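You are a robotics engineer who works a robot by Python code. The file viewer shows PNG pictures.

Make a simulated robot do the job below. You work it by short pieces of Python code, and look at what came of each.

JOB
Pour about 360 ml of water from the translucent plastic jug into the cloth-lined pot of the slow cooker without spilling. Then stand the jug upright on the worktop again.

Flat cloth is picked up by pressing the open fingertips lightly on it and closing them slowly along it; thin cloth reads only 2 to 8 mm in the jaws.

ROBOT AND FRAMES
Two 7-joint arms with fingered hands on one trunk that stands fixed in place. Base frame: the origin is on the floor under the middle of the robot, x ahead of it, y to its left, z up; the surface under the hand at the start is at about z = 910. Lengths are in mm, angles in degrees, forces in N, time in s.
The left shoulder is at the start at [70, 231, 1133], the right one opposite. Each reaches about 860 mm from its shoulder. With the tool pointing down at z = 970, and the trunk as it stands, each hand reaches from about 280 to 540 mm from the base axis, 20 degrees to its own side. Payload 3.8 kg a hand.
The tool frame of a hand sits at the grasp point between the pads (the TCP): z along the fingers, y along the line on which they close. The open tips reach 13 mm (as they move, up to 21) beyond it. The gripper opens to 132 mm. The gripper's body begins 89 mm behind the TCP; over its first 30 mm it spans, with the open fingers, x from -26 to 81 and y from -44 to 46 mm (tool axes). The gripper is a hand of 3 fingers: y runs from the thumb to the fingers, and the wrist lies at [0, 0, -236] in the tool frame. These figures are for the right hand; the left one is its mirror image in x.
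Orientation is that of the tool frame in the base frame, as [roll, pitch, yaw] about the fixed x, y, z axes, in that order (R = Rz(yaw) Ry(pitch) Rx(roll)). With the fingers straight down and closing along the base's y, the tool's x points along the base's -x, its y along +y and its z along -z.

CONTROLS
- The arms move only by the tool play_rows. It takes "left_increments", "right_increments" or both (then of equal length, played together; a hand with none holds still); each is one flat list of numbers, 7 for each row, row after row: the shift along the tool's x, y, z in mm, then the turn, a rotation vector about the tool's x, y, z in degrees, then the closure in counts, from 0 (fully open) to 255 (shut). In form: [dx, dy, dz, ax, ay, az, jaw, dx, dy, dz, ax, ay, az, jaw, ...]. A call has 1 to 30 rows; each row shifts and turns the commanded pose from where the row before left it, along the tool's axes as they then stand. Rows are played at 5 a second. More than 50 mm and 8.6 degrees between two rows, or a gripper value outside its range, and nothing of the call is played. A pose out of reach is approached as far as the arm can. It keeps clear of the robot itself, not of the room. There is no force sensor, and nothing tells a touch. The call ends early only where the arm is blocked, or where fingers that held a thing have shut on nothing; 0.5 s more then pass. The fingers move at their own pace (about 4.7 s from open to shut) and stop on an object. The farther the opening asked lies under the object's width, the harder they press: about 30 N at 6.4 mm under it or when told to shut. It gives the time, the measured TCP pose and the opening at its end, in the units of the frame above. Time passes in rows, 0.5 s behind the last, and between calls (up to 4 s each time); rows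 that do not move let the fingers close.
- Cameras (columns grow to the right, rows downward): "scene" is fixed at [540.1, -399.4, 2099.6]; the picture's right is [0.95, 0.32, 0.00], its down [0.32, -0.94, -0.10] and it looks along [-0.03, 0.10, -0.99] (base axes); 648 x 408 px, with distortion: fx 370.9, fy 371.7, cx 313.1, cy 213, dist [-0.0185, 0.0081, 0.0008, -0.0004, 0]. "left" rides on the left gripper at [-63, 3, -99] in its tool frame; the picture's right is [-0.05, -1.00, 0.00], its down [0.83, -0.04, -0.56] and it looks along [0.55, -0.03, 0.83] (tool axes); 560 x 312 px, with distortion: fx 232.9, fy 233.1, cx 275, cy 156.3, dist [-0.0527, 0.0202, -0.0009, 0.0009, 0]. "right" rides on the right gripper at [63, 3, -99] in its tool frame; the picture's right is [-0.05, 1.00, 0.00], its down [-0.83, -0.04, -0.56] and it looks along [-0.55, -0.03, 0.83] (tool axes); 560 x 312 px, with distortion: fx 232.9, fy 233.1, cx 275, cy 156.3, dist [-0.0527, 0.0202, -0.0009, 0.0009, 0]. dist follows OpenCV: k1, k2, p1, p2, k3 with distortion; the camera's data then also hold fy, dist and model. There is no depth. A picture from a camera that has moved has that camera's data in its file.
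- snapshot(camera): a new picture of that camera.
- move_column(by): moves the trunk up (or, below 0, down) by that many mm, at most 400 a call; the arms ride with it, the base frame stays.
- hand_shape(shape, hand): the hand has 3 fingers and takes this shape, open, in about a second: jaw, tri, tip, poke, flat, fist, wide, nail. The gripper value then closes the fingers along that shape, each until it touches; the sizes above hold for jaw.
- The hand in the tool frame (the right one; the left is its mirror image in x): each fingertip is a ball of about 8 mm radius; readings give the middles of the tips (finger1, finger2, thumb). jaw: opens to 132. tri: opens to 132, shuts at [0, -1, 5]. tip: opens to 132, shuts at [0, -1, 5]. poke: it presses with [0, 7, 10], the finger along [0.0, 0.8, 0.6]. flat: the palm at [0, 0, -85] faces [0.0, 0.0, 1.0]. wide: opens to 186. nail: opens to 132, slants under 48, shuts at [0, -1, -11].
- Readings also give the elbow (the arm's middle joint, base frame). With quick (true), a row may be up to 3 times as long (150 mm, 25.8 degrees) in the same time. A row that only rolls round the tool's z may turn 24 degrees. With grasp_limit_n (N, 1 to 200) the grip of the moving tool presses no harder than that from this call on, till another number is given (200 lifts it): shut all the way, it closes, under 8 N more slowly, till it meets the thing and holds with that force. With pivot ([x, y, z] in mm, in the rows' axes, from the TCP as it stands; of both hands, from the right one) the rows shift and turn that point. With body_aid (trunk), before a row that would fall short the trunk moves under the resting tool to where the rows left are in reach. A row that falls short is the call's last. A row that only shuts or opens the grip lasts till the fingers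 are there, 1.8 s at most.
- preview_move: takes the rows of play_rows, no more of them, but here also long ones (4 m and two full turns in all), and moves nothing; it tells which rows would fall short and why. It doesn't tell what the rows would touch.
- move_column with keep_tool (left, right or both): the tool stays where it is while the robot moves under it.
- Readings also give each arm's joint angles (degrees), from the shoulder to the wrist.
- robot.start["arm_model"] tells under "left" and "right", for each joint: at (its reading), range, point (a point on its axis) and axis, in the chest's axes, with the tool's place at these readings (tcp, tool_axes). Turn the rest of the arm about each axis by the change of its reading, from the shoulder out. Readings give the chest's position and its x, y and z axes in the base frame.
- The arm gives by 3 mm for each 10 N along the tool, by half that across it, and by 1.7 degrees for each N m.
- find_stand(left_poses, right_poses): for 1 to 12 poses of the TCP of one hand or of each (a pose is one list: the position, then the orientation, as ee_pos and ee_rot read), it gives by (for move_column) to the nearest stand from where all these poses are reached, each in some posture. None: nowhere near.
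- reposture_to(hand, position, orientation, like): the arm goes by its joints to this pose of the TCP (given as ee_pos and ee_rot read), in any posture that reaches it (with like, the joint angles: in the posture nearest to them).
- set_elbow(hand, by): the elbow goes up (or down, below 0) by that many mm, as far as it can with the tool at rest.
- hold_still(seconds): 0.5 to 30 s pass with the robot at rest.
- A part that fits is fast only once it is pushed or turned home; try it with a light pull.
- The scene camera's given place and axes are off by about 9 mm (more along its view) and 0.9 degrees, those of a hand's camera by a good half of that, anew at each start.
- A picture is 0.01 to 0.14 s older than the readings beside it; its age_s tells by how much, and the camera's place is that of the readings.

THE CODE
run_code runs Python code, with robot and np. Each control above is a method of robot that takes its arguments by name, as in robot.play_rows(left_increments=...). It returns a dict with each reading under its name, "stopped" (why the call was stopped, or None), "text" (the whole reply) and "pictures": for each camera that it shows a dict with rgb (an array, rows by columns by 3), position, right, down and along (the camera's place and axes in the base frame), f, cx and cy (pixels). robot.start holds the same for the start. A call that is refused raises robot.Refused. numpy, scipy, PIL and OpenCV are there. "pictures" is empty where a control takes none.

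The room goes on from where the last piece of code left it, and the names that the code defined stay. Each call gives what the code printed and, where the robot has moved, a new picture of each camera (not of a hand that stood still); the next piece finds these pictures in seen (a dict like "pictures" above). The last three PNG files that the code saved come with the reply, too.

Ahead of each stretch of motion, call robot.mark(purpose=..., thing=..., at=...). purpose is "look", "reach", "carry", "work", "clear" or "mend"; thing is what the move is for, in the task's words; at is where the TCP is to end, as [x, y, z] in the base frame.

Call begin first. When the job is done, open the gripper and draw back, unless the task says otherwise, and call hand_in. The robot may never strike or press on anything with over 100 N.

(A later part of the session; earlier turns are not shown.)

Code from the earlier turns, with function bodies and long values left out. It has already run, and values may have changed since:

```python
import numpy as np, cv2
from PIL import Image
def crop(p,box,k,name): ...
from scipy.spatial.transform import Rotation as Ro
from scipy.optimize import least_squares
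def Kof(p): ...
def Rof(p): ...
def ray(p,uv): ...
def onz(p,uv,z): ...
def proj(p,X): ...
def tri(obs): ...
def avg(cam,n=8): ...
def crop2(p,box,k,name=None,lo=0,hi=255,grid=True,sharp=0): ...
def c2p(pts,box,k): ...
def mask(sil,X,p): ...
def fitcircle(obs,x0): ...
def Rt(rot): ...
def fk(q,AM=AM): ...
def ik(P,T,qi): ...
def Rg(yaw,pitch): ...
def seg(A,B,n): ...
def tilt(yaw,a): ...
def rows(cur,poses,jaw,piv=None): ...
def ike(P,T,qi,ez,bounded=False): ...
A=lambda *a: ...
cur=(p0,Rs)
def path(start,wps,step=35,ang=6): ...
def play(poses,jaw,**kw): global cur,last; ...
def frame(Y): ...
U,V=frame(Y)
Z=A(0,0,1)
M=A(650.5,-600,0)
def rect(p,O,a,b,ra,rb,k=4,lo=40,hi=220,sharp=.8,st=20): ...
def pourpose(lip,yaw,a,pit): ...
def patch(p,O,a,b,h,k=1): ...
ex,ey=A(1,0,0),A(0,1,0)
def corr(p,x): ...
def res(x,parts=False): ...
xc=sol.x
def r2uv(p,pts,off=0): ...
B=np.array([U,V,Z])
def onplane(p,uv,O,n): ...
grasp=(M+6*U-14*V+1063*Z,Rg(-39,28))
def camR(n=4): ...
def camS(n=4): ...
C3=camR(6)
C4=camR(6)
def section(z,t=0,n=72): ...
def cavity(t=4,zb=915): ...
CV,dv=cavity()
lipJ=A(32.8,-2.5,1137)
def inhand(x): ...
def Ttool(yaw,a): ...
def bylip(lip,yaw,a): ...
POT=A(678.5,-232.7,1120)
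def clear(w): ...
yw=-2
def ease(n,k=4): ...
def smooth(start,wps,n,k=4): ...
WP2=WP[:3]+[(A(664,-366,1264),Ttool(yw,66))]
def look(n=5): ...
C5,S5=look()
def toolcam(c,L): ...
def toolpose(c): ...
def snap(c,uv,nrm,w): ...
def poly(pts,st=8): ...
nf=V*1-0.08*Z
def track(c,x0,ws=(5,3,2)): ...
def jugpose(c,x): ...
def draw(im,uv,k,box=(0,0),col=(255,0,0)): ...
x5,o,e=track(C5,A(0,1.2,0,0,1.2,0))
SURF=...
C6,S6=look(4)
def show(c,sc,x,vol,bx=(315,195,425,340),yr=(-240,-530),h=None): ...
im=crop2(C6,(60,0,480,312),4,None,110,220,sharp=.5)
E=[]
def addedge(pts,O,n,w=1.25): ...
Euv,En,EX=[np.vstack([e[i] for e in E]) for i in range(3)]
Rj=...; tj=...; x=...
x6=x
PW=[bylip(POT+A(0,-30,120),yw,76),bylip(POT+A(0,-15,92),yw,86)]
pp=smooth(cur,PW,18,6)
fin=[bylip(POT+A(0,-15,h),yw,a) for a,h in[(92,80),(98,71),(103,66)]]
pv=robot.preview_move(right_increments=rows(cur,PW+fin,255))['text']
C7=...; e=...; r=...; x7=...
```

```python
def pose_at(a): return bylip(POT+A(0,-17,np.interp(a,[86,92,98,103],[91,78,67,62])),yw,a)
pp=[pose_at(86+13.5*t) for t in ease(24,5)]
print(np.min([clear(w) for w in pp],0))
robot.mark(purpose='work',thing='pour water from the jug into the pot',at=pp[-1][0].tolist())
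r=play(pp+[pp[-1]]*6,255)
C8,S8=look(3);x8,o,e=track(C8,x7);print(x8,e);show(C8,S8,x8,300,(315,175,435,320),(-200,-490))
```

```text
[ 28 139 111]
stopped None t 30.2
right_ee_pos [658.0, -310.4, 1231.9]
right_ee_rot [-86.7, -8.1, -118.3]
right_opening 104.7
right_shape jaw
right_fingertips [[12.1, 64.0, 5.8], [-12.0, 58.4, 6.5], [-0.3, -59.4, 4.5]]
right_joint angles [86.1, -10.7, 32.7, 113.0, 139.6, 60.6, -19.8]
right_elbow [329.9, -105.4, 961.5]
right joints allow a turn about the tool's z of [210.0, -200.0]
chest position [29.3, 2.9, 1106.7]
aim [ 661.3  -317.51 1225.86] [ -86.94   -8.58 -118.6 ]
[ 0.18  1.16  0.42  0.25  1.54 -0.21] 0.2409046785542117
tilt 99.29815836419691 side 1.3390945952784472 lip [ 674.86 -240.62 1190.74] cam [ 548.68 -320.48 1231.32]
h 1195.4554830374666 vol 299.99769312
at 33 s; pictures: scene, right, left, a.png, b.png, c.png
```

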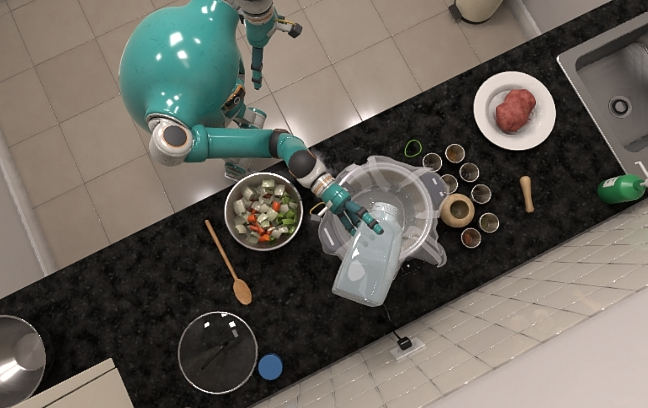

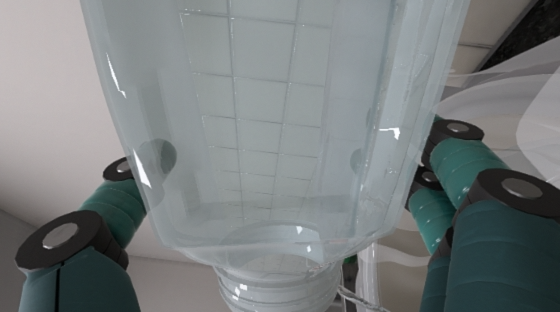

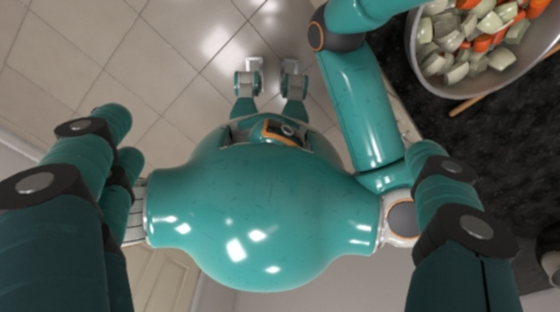

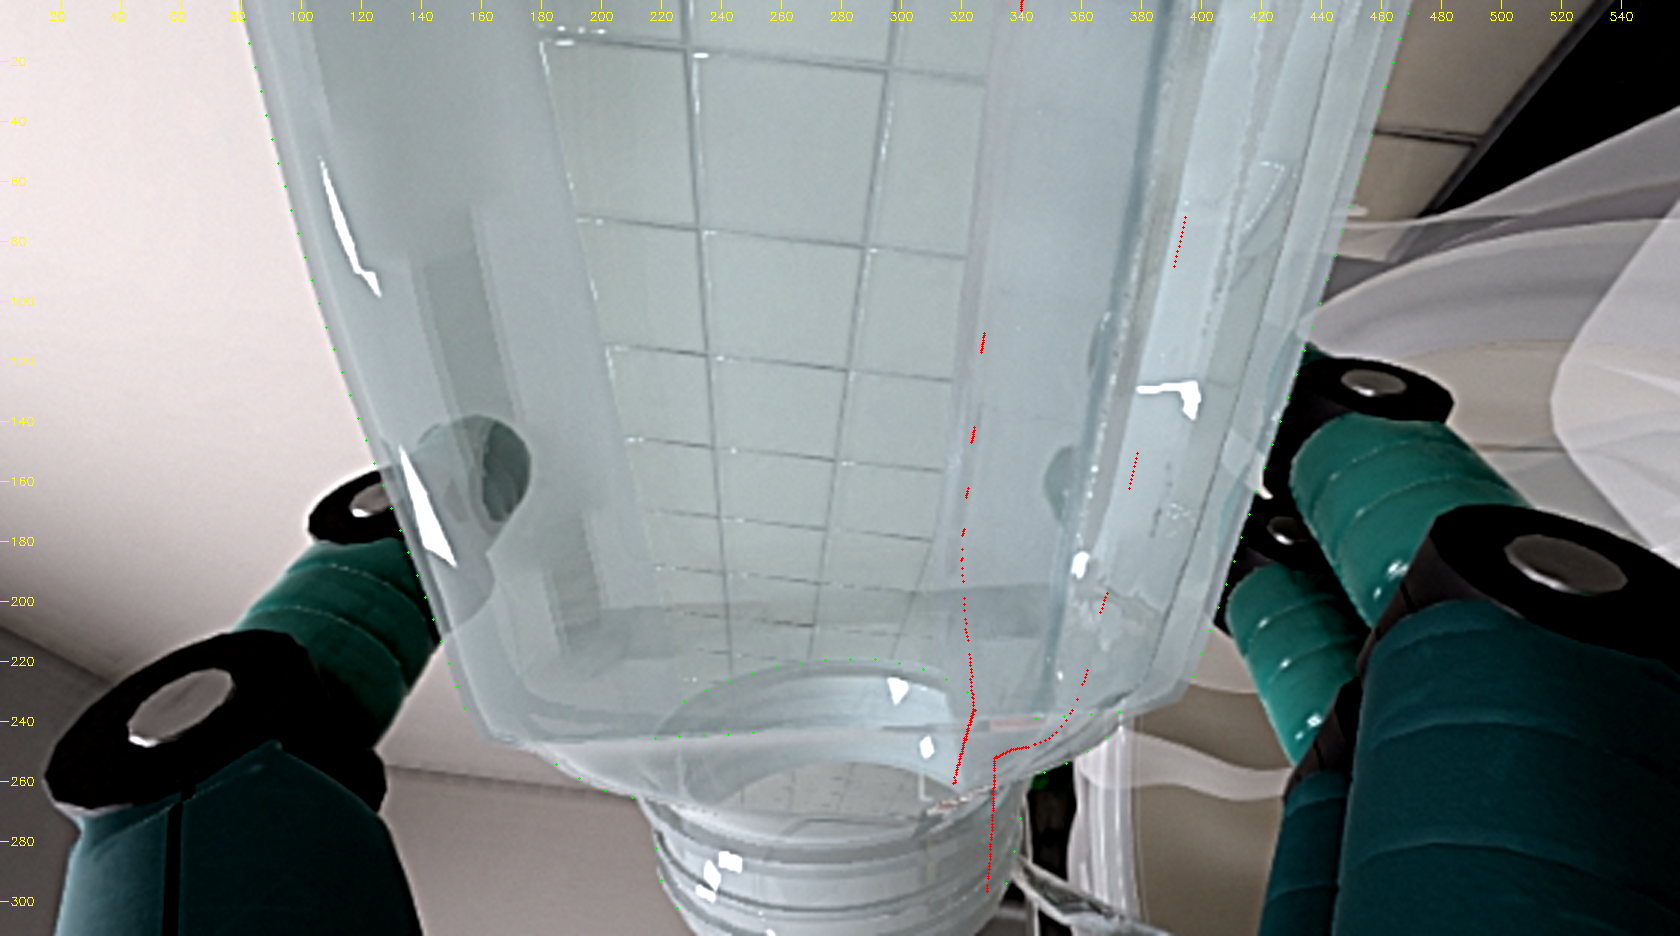

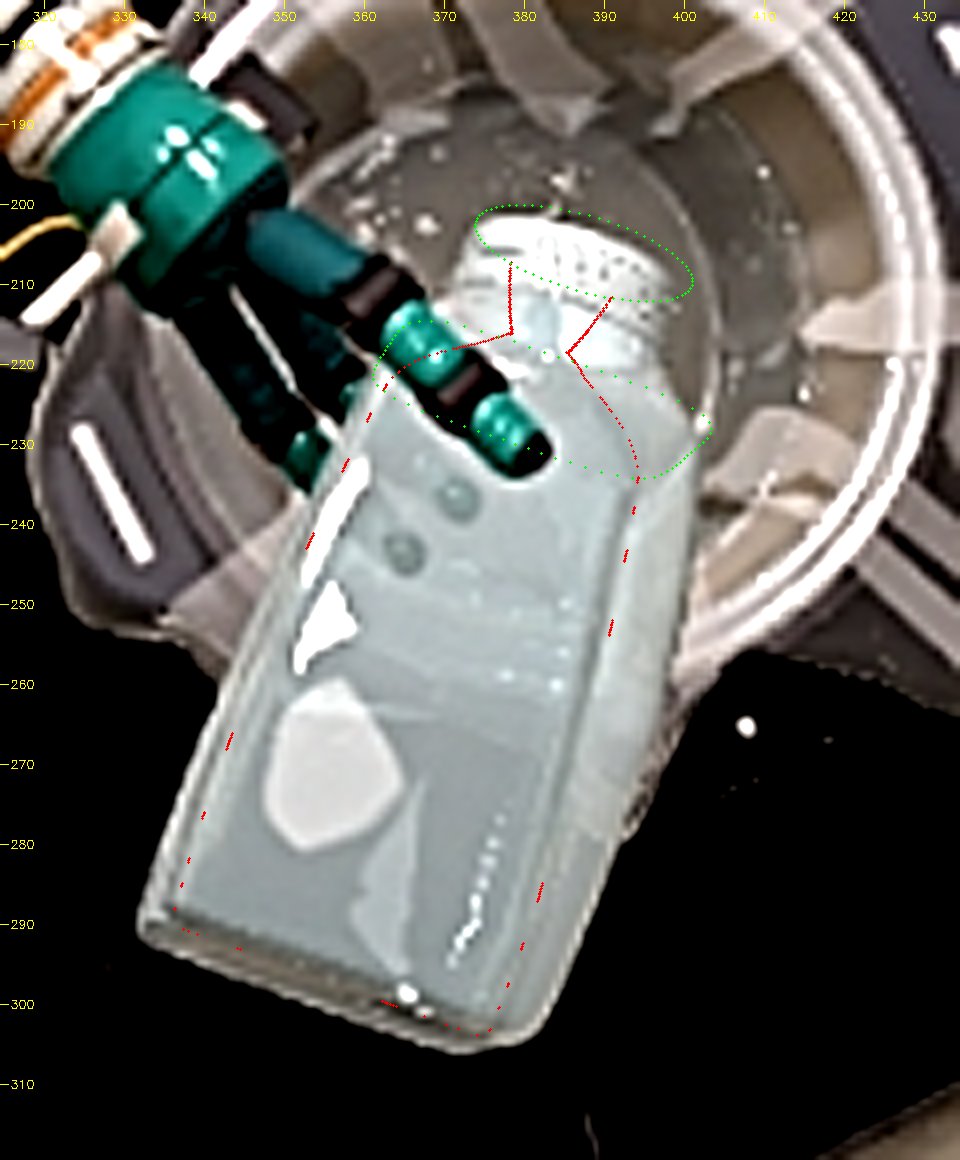

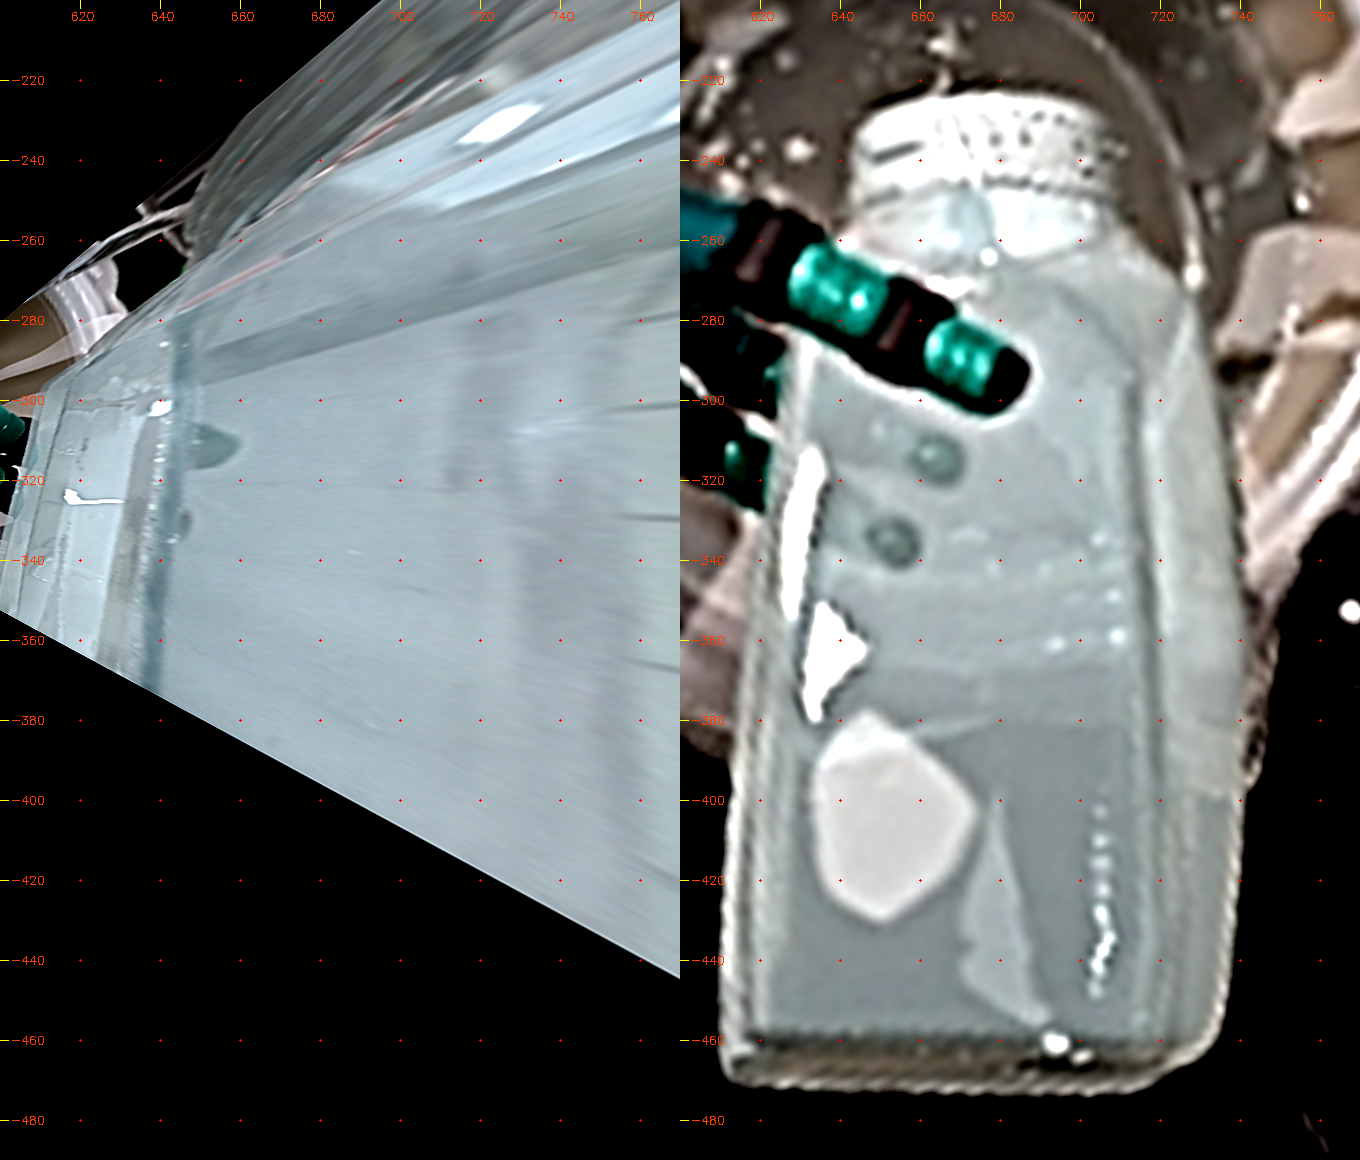

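```python
robot.mark(purpose='mend',thing='raise the elbow clear of the worktop',at=cur[0].tolist())
r=robot.set_elbow(hand='right',by=70);print(r['text'])
def shot():
    r=robot.snapshot(camera='right');c=dict(r['pictures']['right']);c['f32']=c['rgb'].astype(np.float32);return corr(c,xc[:6])
C9=shot();S9=camS(1);x9,o,e=track(C9,x8);print(x9,e)
def levels(c,x,vols,name,box=(280,0,480,312)):
    Rj,tj=jugpose(c,x);up=Rj[2];hz=np.sort(CV@up+tj[2]);Wd=SURF@Rj.T+tj;lz=(Rj@lipJ+tj)[2]
    print('tilt',np.degrees(np.arctan2(-up[0],up[2])),'side',np.degrees(up[1]),'vol at lip',(hz<lz).sum()*dv,[(v,round(hz[int(v/dv)]-lz,1)) for v in vols])
    im=crop2(c,box,4,None,100,200,sharp=.8);raw=im.copy()
    for v,col in zip(vols,[(255,0,0),(0,200,0),(0,0,255),(255,255,0)]):
        draw(im,proj(c,Wd[abs(Wd[:,2]-hz[int(v/dv)])<.06]),4,box,col)
    Image.fromarray(np.hstack([im,raw])).save(name)
SURF=np.vstack([section(z,4,2400)[0] for z in np.arange(915,1137,2.)])
show(C9,S9,x9,300,(315,175,435,320),(-200,-490))
levels(C9,x9,[400,300,200],'a.png')
```

```text
clock: 34.7
left_ee_pos: [303.6, -4.7, 1304.3]
left_ee_rot: [-180.0, 0.1, 180.0]
left_opening: 131.7
left_shape: jaw
left_fingertips: [[-11.7, 74.4, 5.5], [12.3, 72.8, 4.6], [-1.0, -75.9, 4.4]]
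left_joint angles: [163.9, 42.6, -73.4, 75.9, -39.4, 115.3, -5.0]
left_elbow: [263.1, 251.3, 1395.1]
right_ee_pos: [659.9, -318.4, 1228.3]
right_ee_rot: [-86.8, -8.6, -118.6]
right_opening: 104.9
right_shape: jaw
right_fingertips: [[12.1, 64.0, 5.8], [-12.0, 58.4, 6.5], [-0.3, -59.4, 4.5]]
right_joint angles: [96.9, -21.8, 50.3, 113.5, 139.2, 49.9, -35.0]
right_elbow: [315.7, -39.7, 1003.5]
right hand out of reach, approached as far as the arm can: row 1
trunk travel left (down, up): [-407.0, 75.0]
chest position: [30.6, -0.2, 1106.2]
chest axes: [[0.9209, 0.0, -0.3899], [0.0, 1.0, 0.0], [0.3899, 0.0, 0.9209]]
[ 0.55  1.14  0.35  0.29  2.29 -0.21] 0.24926519384788445
tilt 99.56735739918376 side 1.198358680539588 lip [ 678.43 -249.3  1187.97] cam [ 551.08 -327.54 1229.48]
h 1193.2716993015397 vol 299.99769312
tilt 99.56735739918376 side 1.19827131212317 vol at lip 201.17739456 [(400, np.float64(10.4)), (300, np.float64(5.3)), (200, np.float64(-0.1))]
at 36 s; pictures: scene, right, left, b.png, c.png, a.png
```

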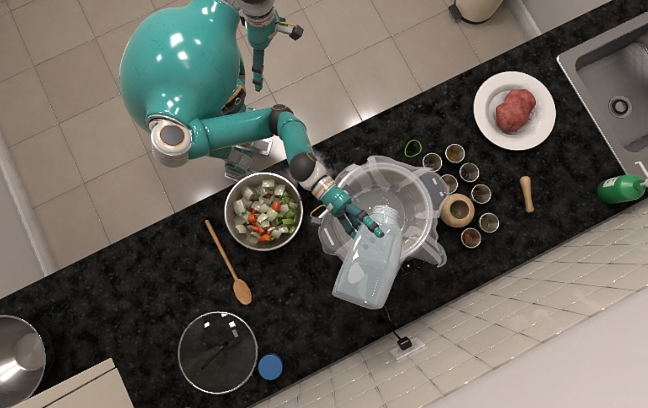

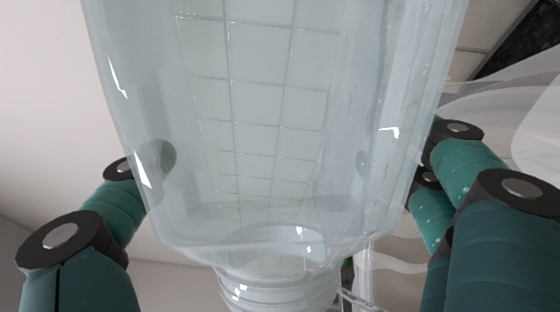

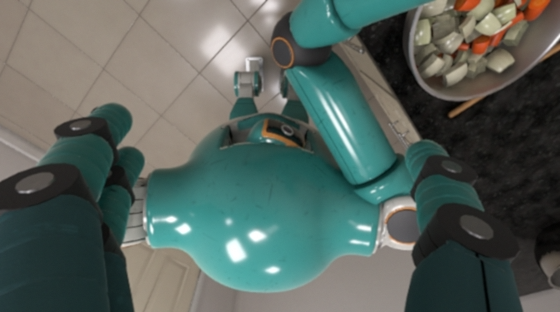

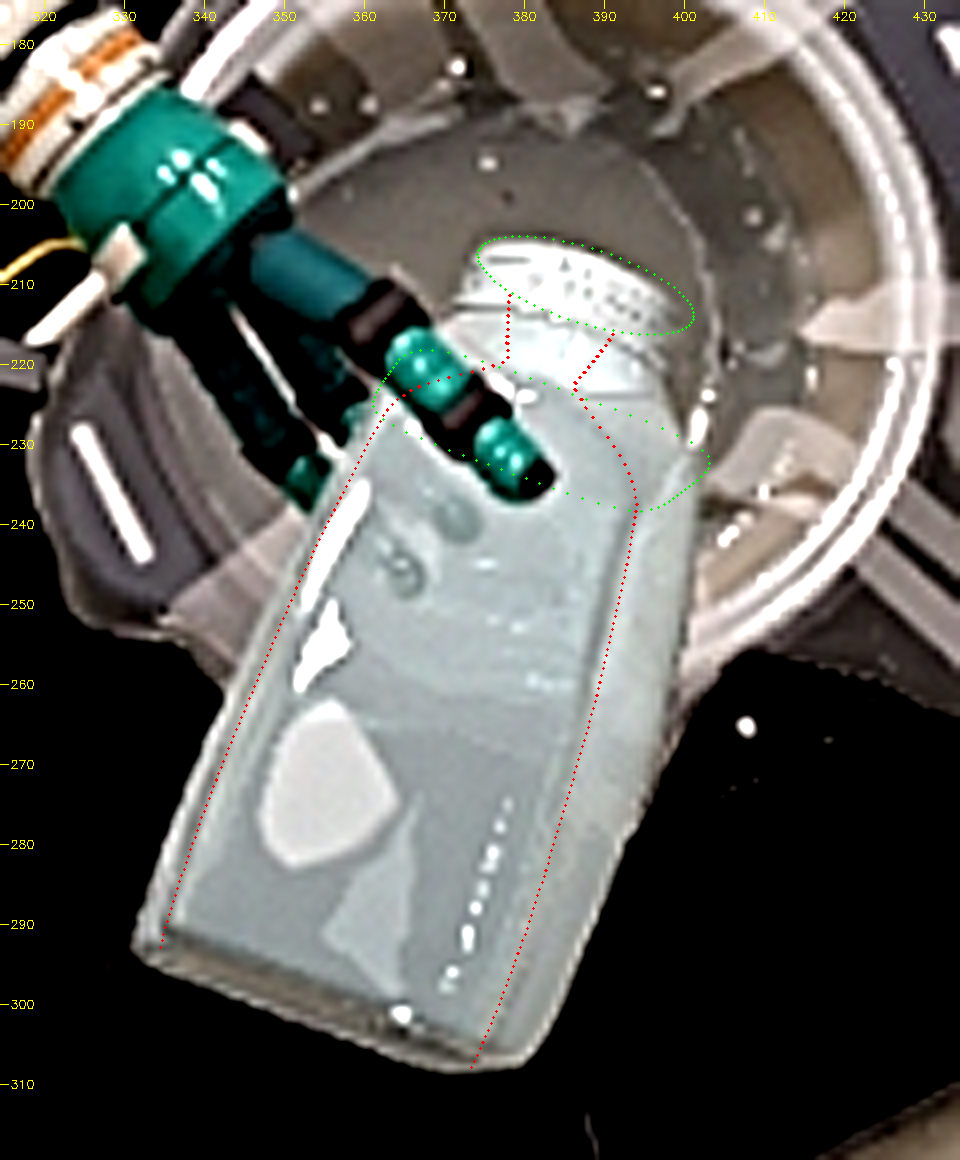

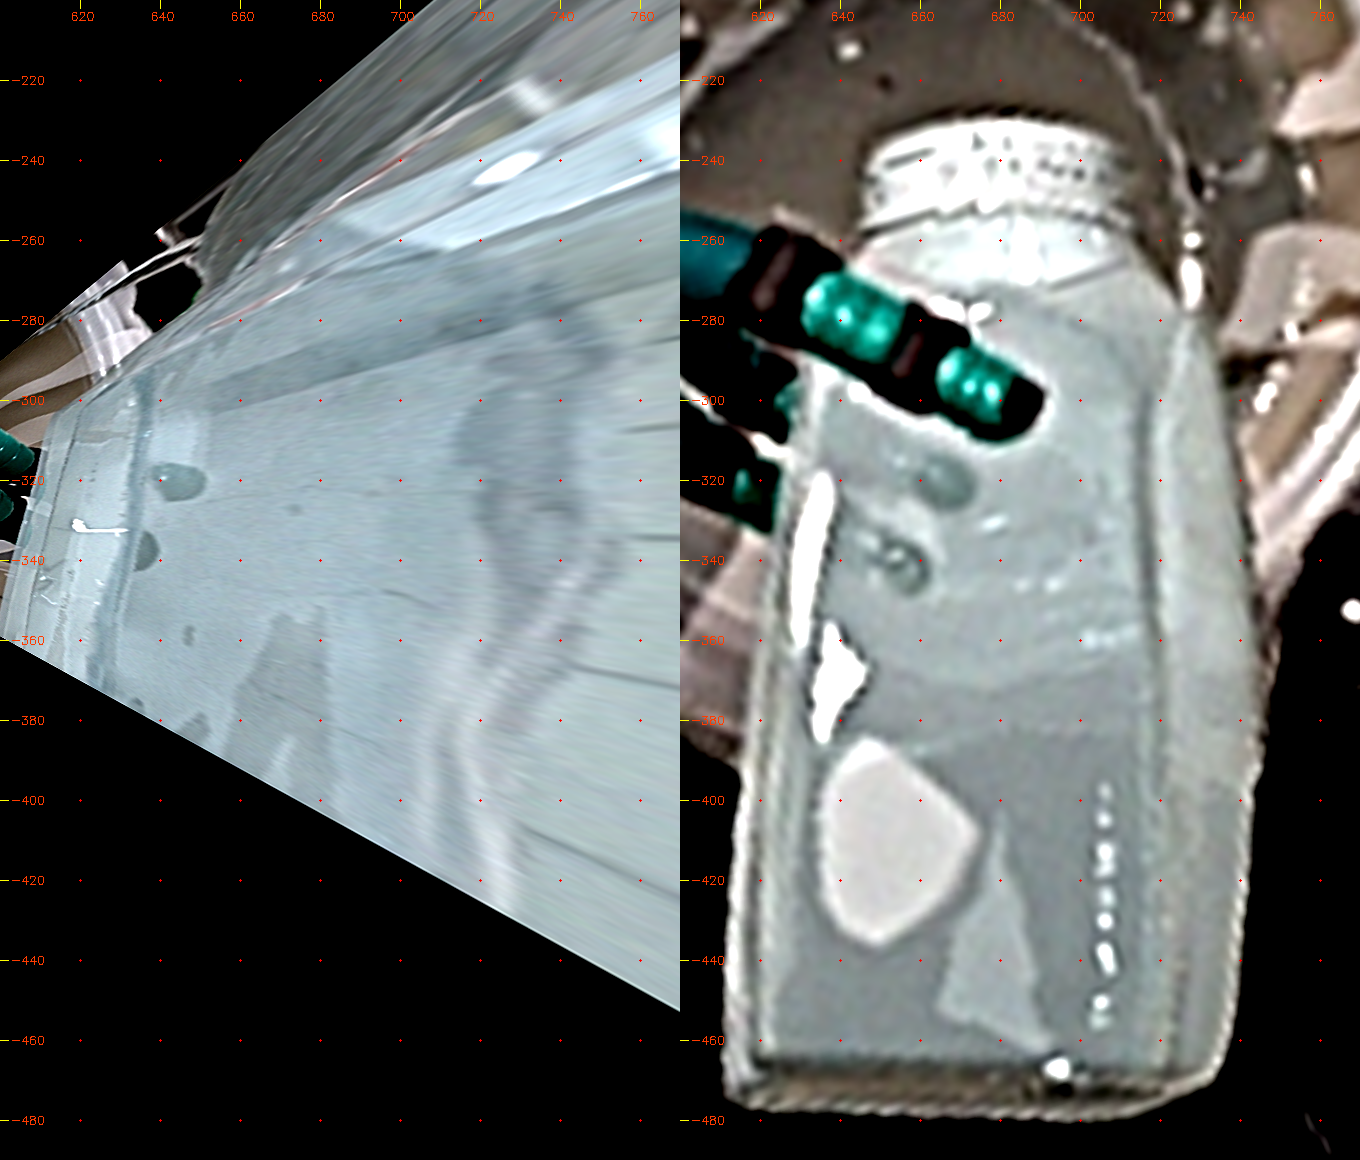

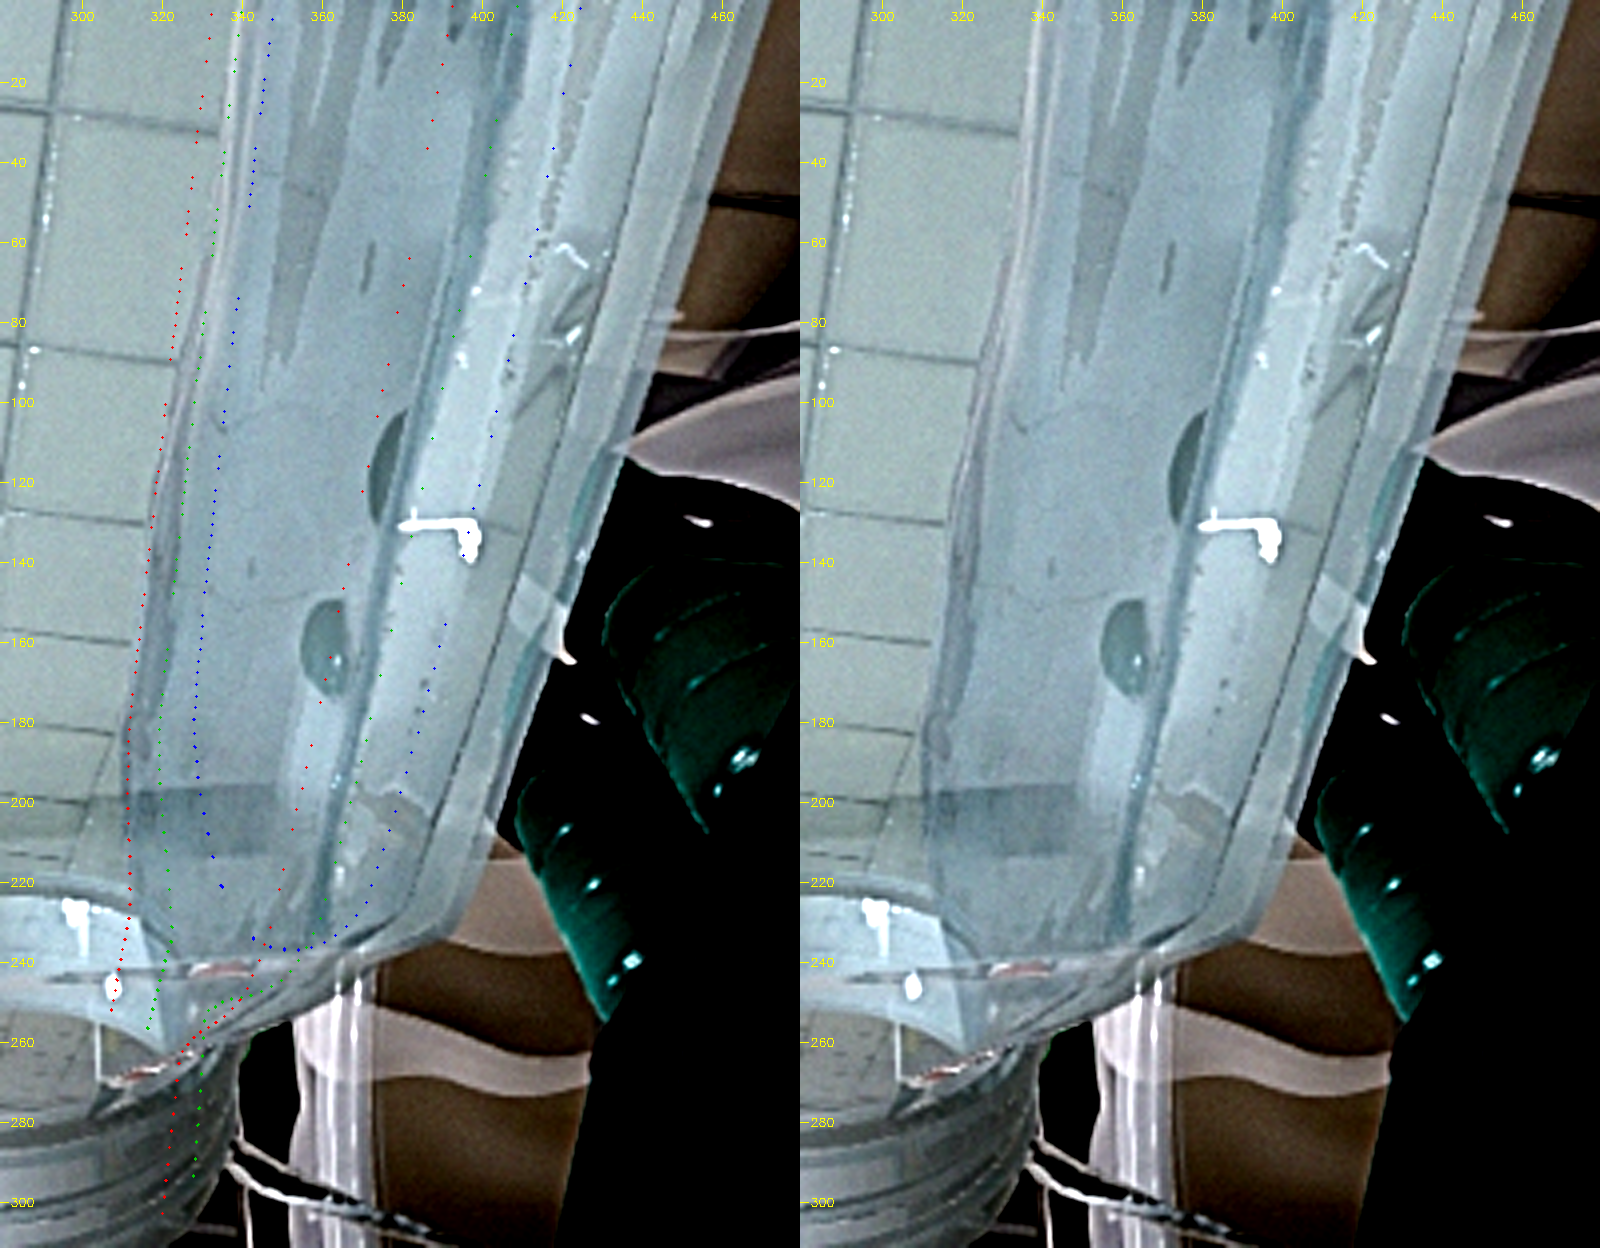

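```python
def follow(q,poses):
    out=[]
    for P,T in poses:
        for it in range(3):
            p,R,_=fk(q);e=np.r_[P-p,300*Ro.from_matrix(T@R.T).as_rotvec()]
            J=np.zeros((6,7))
            for i in range(7):
                d=np.zeros(7);d[i]=.01;p2,R2_,_=fk(q+d);J[:,i]=np.r_[p2-p,300*Ro.from_matrix(R2_@R.T).as_rotvec()]/.01
            q=q+np.linalg.pinv(J)@e
        out.append(np.r_[q,fk(q)[2][3]])
    return np.array(out)
lift=(grasp[0]+60*Z,grasp[1])
print(follow(A(130.4,11.9,103.6,92.3,122.2,48.0,34.9),smooth(lift,WP2,15))[-1],'actual 131.8,-15.1,83,105.2,126.5,56.3,-24.3')
print(follow(A(131.8,-15.1,83,105.2,126.5,56.3,-24.3),smooth(WP2[-1],PW,8))[-1],'actual 107.5,-22.8,59.4,111.8,133.7,53.3,-26.8')
print(follow(A(107.5,-22.8,59.4,111.8,133.7,53.3,-26.8),[pose_at(a) for a in(89,92,96,99.5)])[-1],'actual 86.1,-10.7,32.7,113,139.6,60.6,-19.8')
qn=A(96.9,-21.8,50.3,113.5,139.2,49.9,-35.0)
for dx,dy,dz,y_ in [(0,-17,62,-2),(25,-17,62,-2),(0,-42,62,-2),(0,-17,87,-2),(0,-17,62,4),(25,-40,62,2),(25,-40,75,0),(30,-40,75,-2)]:
    w=bylip(POT+A(dx,dy,dz),y_,103);print(dx,dy,dz,y_,clear(w),follow(qn,seg(cur,w,4))[-1].round(1))
print(seen['right']['position'])
def fromseen():
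    c=dict(seen['right']);c['f32']=c['rgb'].astype(np.float32);return corr(c,xc[:6])
c=fromseen();x,o,e=track(c,x9);levels(c,x,[350,300,250],'a.png')
levels(C8,x8,[450,400,350],'b.png');levels(C7,x7,[580,530,480],'c.png')
```

```text
[ 131.05  -14.99   82.23  104.82  126.64   56.57  -23.77  328.79  -36.64 1170.17] actual 131.8,-15.1,83,105.2,126.5,56.3,-24.3
[ 120.3   -26.77   76.7   111.76  134.46   44.78  -38.01  300.44   -1.47 1099.29] actual 107.5,-22.8,59.4,111.8,133.7,53.3,-26.8
[  99.27  -23.68   54.17  113.35  139.54   47.56  -37.84  309.76  -35.25 1014.4 ] actual 86.1,-10.7,32.7,113,139.6,60.6,-19.8
0 -17 62 -2 (27, 142, 126) [ 94.8 -21.9  48.8 113.5 140.3  48.3 -37.4 311.6 -47.5 996.4]
25 -17 62 -2 (29, 124, 109) [  96.   -19.8   50.1  107.7  139.1   45.3  -34.5  320.5  -55.4 1002.1]
0 -42 62 -2 (24, 124, 118) [ 94.3 -18.2  49.7 113.7 144.7  50.4 -39.6 323.6 -64.7 994.5]
0 -17 87 -2 (51, 142, 141) [  98.3  -20.2   48.9  112.   138.4   50.6  -37.2  321.2  -49.8 1013.5]
0 -17 62 4 (27, 129, 112) [ 93.6 -18.3  48.7 114.5 151.1  54.1 -42.7 322.6 -65.3 991.7]
25 -40 62 2 (24, 99, 91) [ 94.5 -14.3  50.5 108.5 150.7  50.7 -40.5 336.6 -83.1 997. ]
25 -40 75 0 (37, 103, 105) [  96.7  -14.7   50.6  107.6  146.1   50.   -38.6  338.1  -77.8 1007.8]
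30 -40 75 -2 (37, 104, 106) [  97.4  -15.4   50.9  106.   142.1   47.6  -36.1  336.5  -73.4 1010.7]
[ 543.4 -326.7 1228.1]
tilt 99.58400612094223 side 1.1581357660423937 vol at lip 200.46433056 [(350, np.float64(7.9)), (300, np.float64(5.3)), (250, np.float64(2.7))]
tilt 99.29815836419691 side 1.3389726891903873 vol at lip 212.38676064 [(450, np.float64(12.3)), (400, np.float64(9.8)), (350, np.float64(7.3))]
tilt 85.79930217092482 side 0.5203255425787848 vol at lip 785.2909008 [(580, np.float64(-11.1)), (530, np.float64(-13.9)), (480, np.float64(-16.8))]
at 36 s; pictures: a.png, b.png, c.png
```

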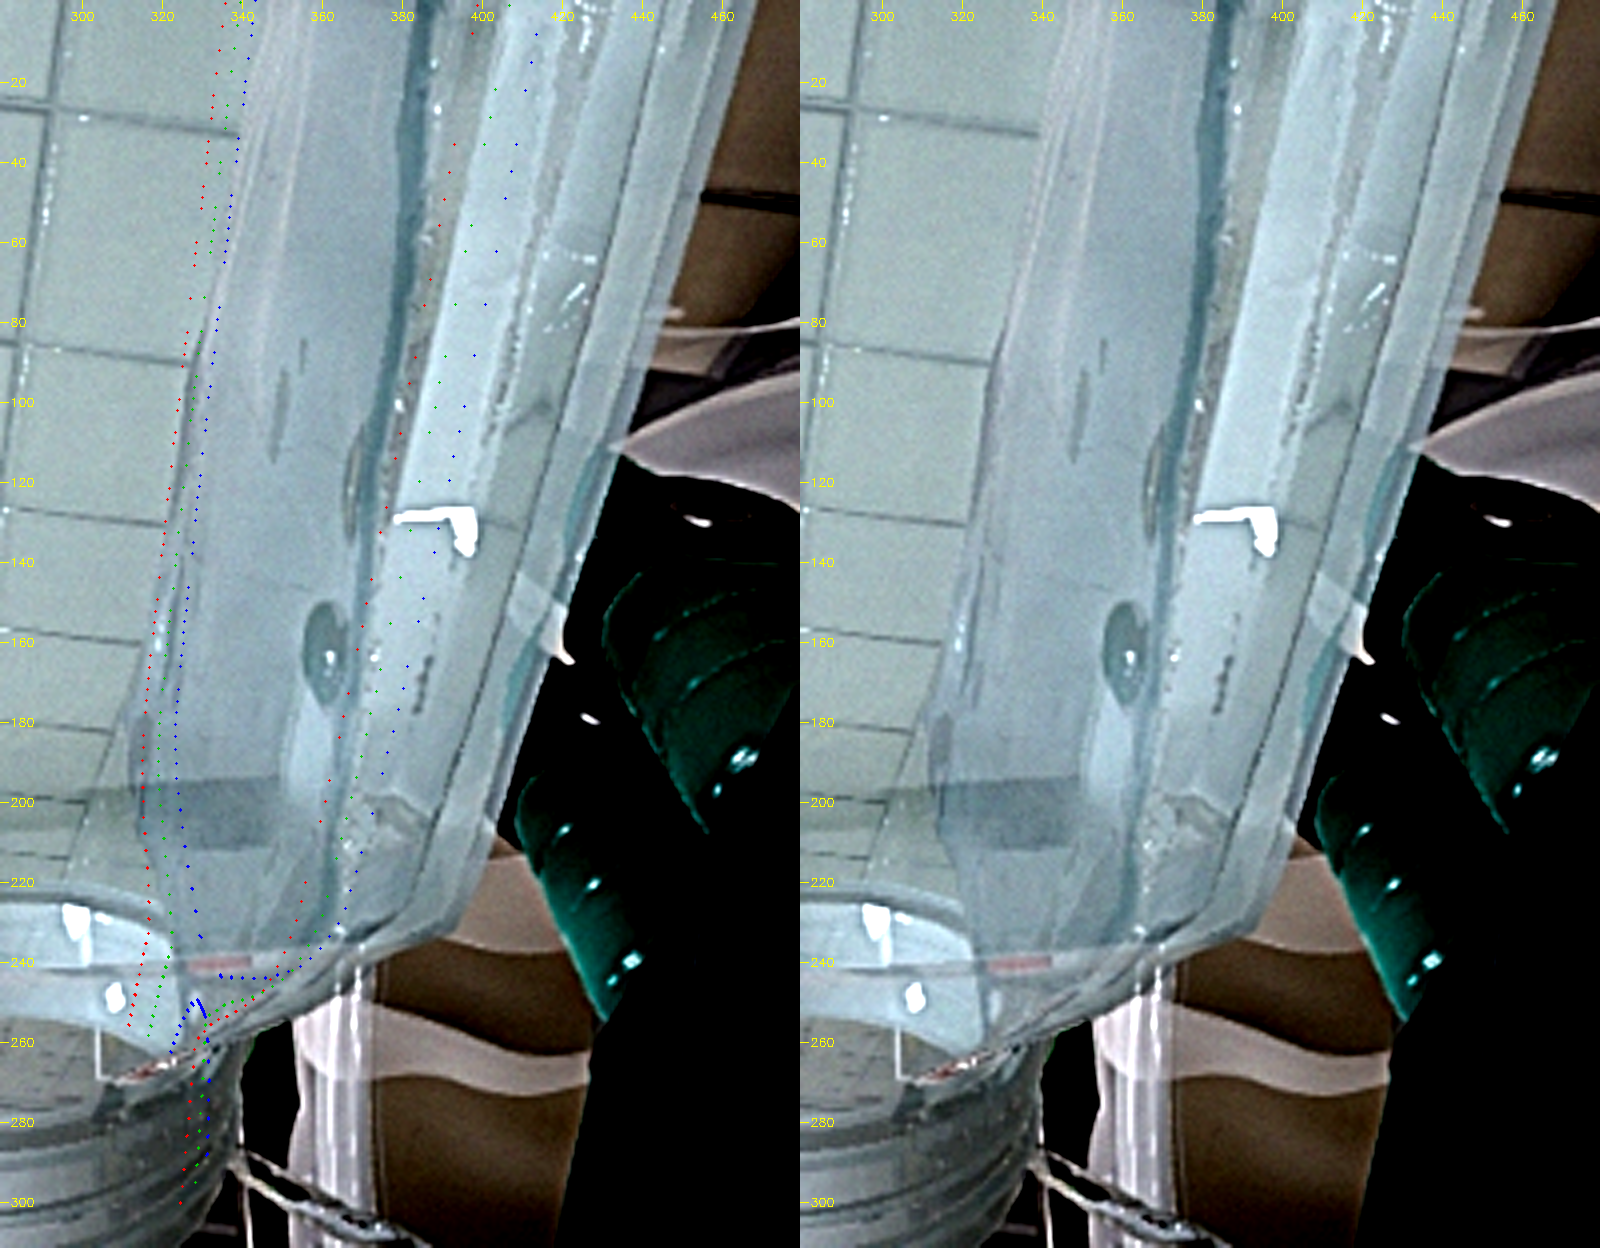

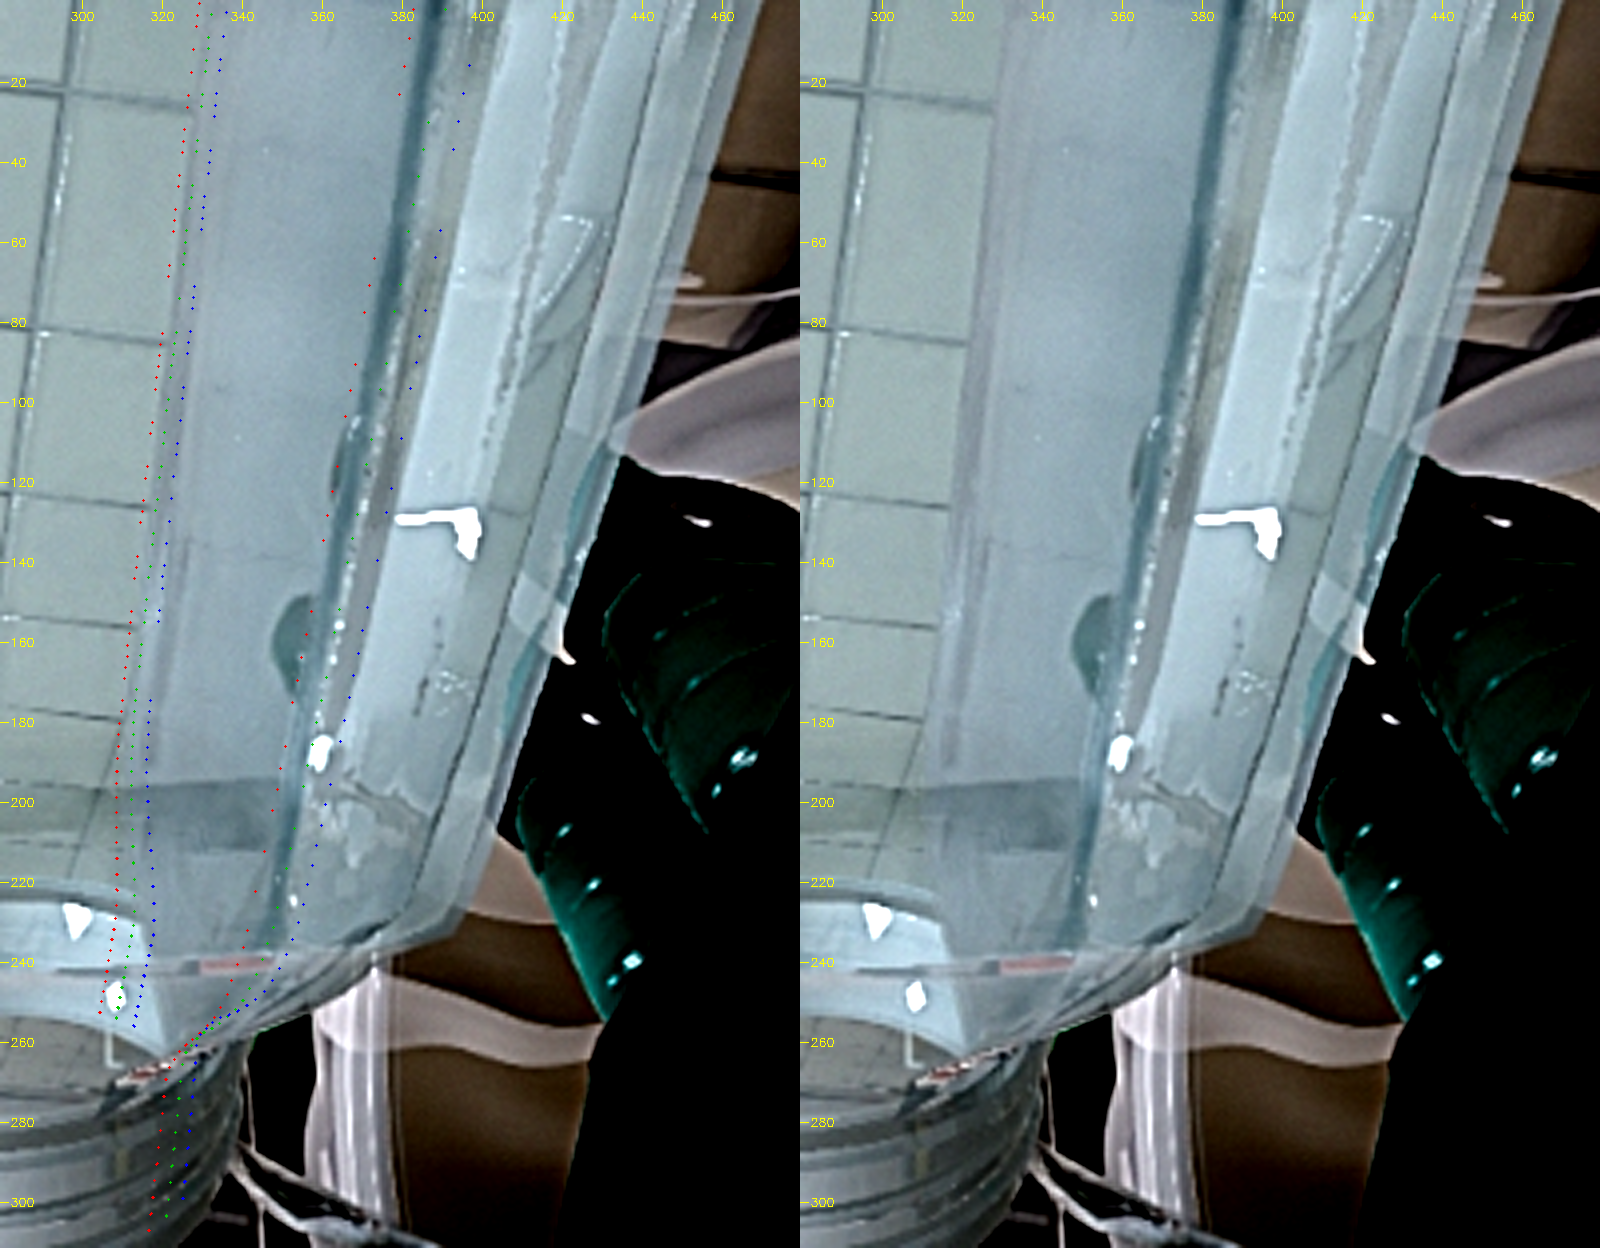

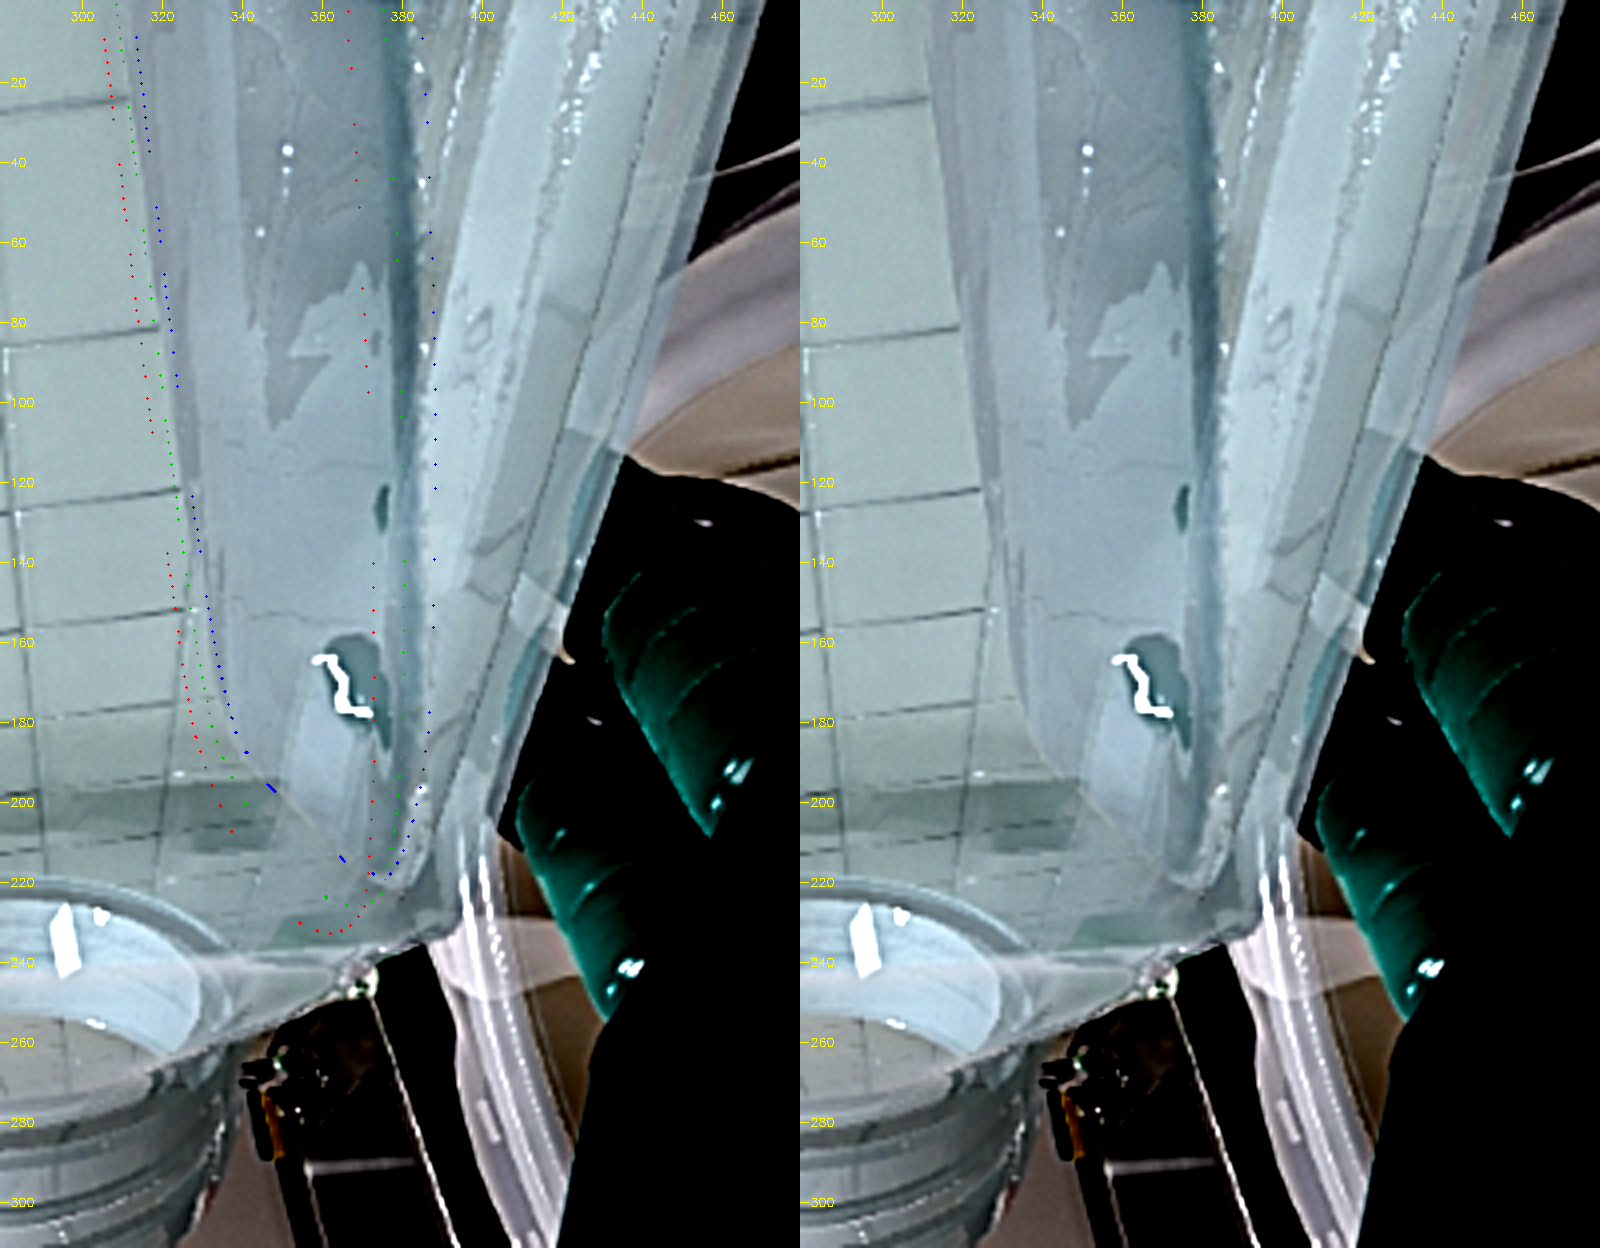

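```python
w=bylip(POT+A(8,-25,72),yw,103)
pp=smooth(cur,[w],12,5)
robot.mark(purpose='work',thing='pour water from the jug into the pot',at=w[0].tolist())
r=play(pp,255)
C10=shot();x10,o,e=track(C10,x9);print(x10,e)
levels(C10,x10,[300,250,200,150],'a.png')
```

```text
stopped None t 39.6
right_ee_pos [668.2, -322.0, 1235.7]
right_ee_rot [-85.6, -11.5, -119.0]
right_opening 104.9
right_shape jaw
right_fingertips [[12.1, 64.0, 5.8], [-12.0, 58.4, 6.5], [-0.3, -59.4, 4.5]]
right_joint angles [88.5, -11.6, 36.5, 111.0, 140.1, 56.8, -25.7]
right_elbow [334.2, -98.7, 971.6]
right joints allow a turn about the tool's z of [210.0, -200.0]
chest position [30.9, -0.4, 1106.0]
aim [ 669.39 -322.92 1236.46] [ -85.34  -11.7  -118.89]
[ 0.42  1.1   0.36  0.24  1.49 -0.37] 0.2464173125824429
tilt 102.93361422873829 side 0.7406628665957876 vol at lip 71.56051008 [(300, np.float64(12.6)), (250, np.float64(10.1)), (200, np.float64(7.5)), (150, np.float64(4.8))]
at 40 s; pictures: scene, right, a.png
```

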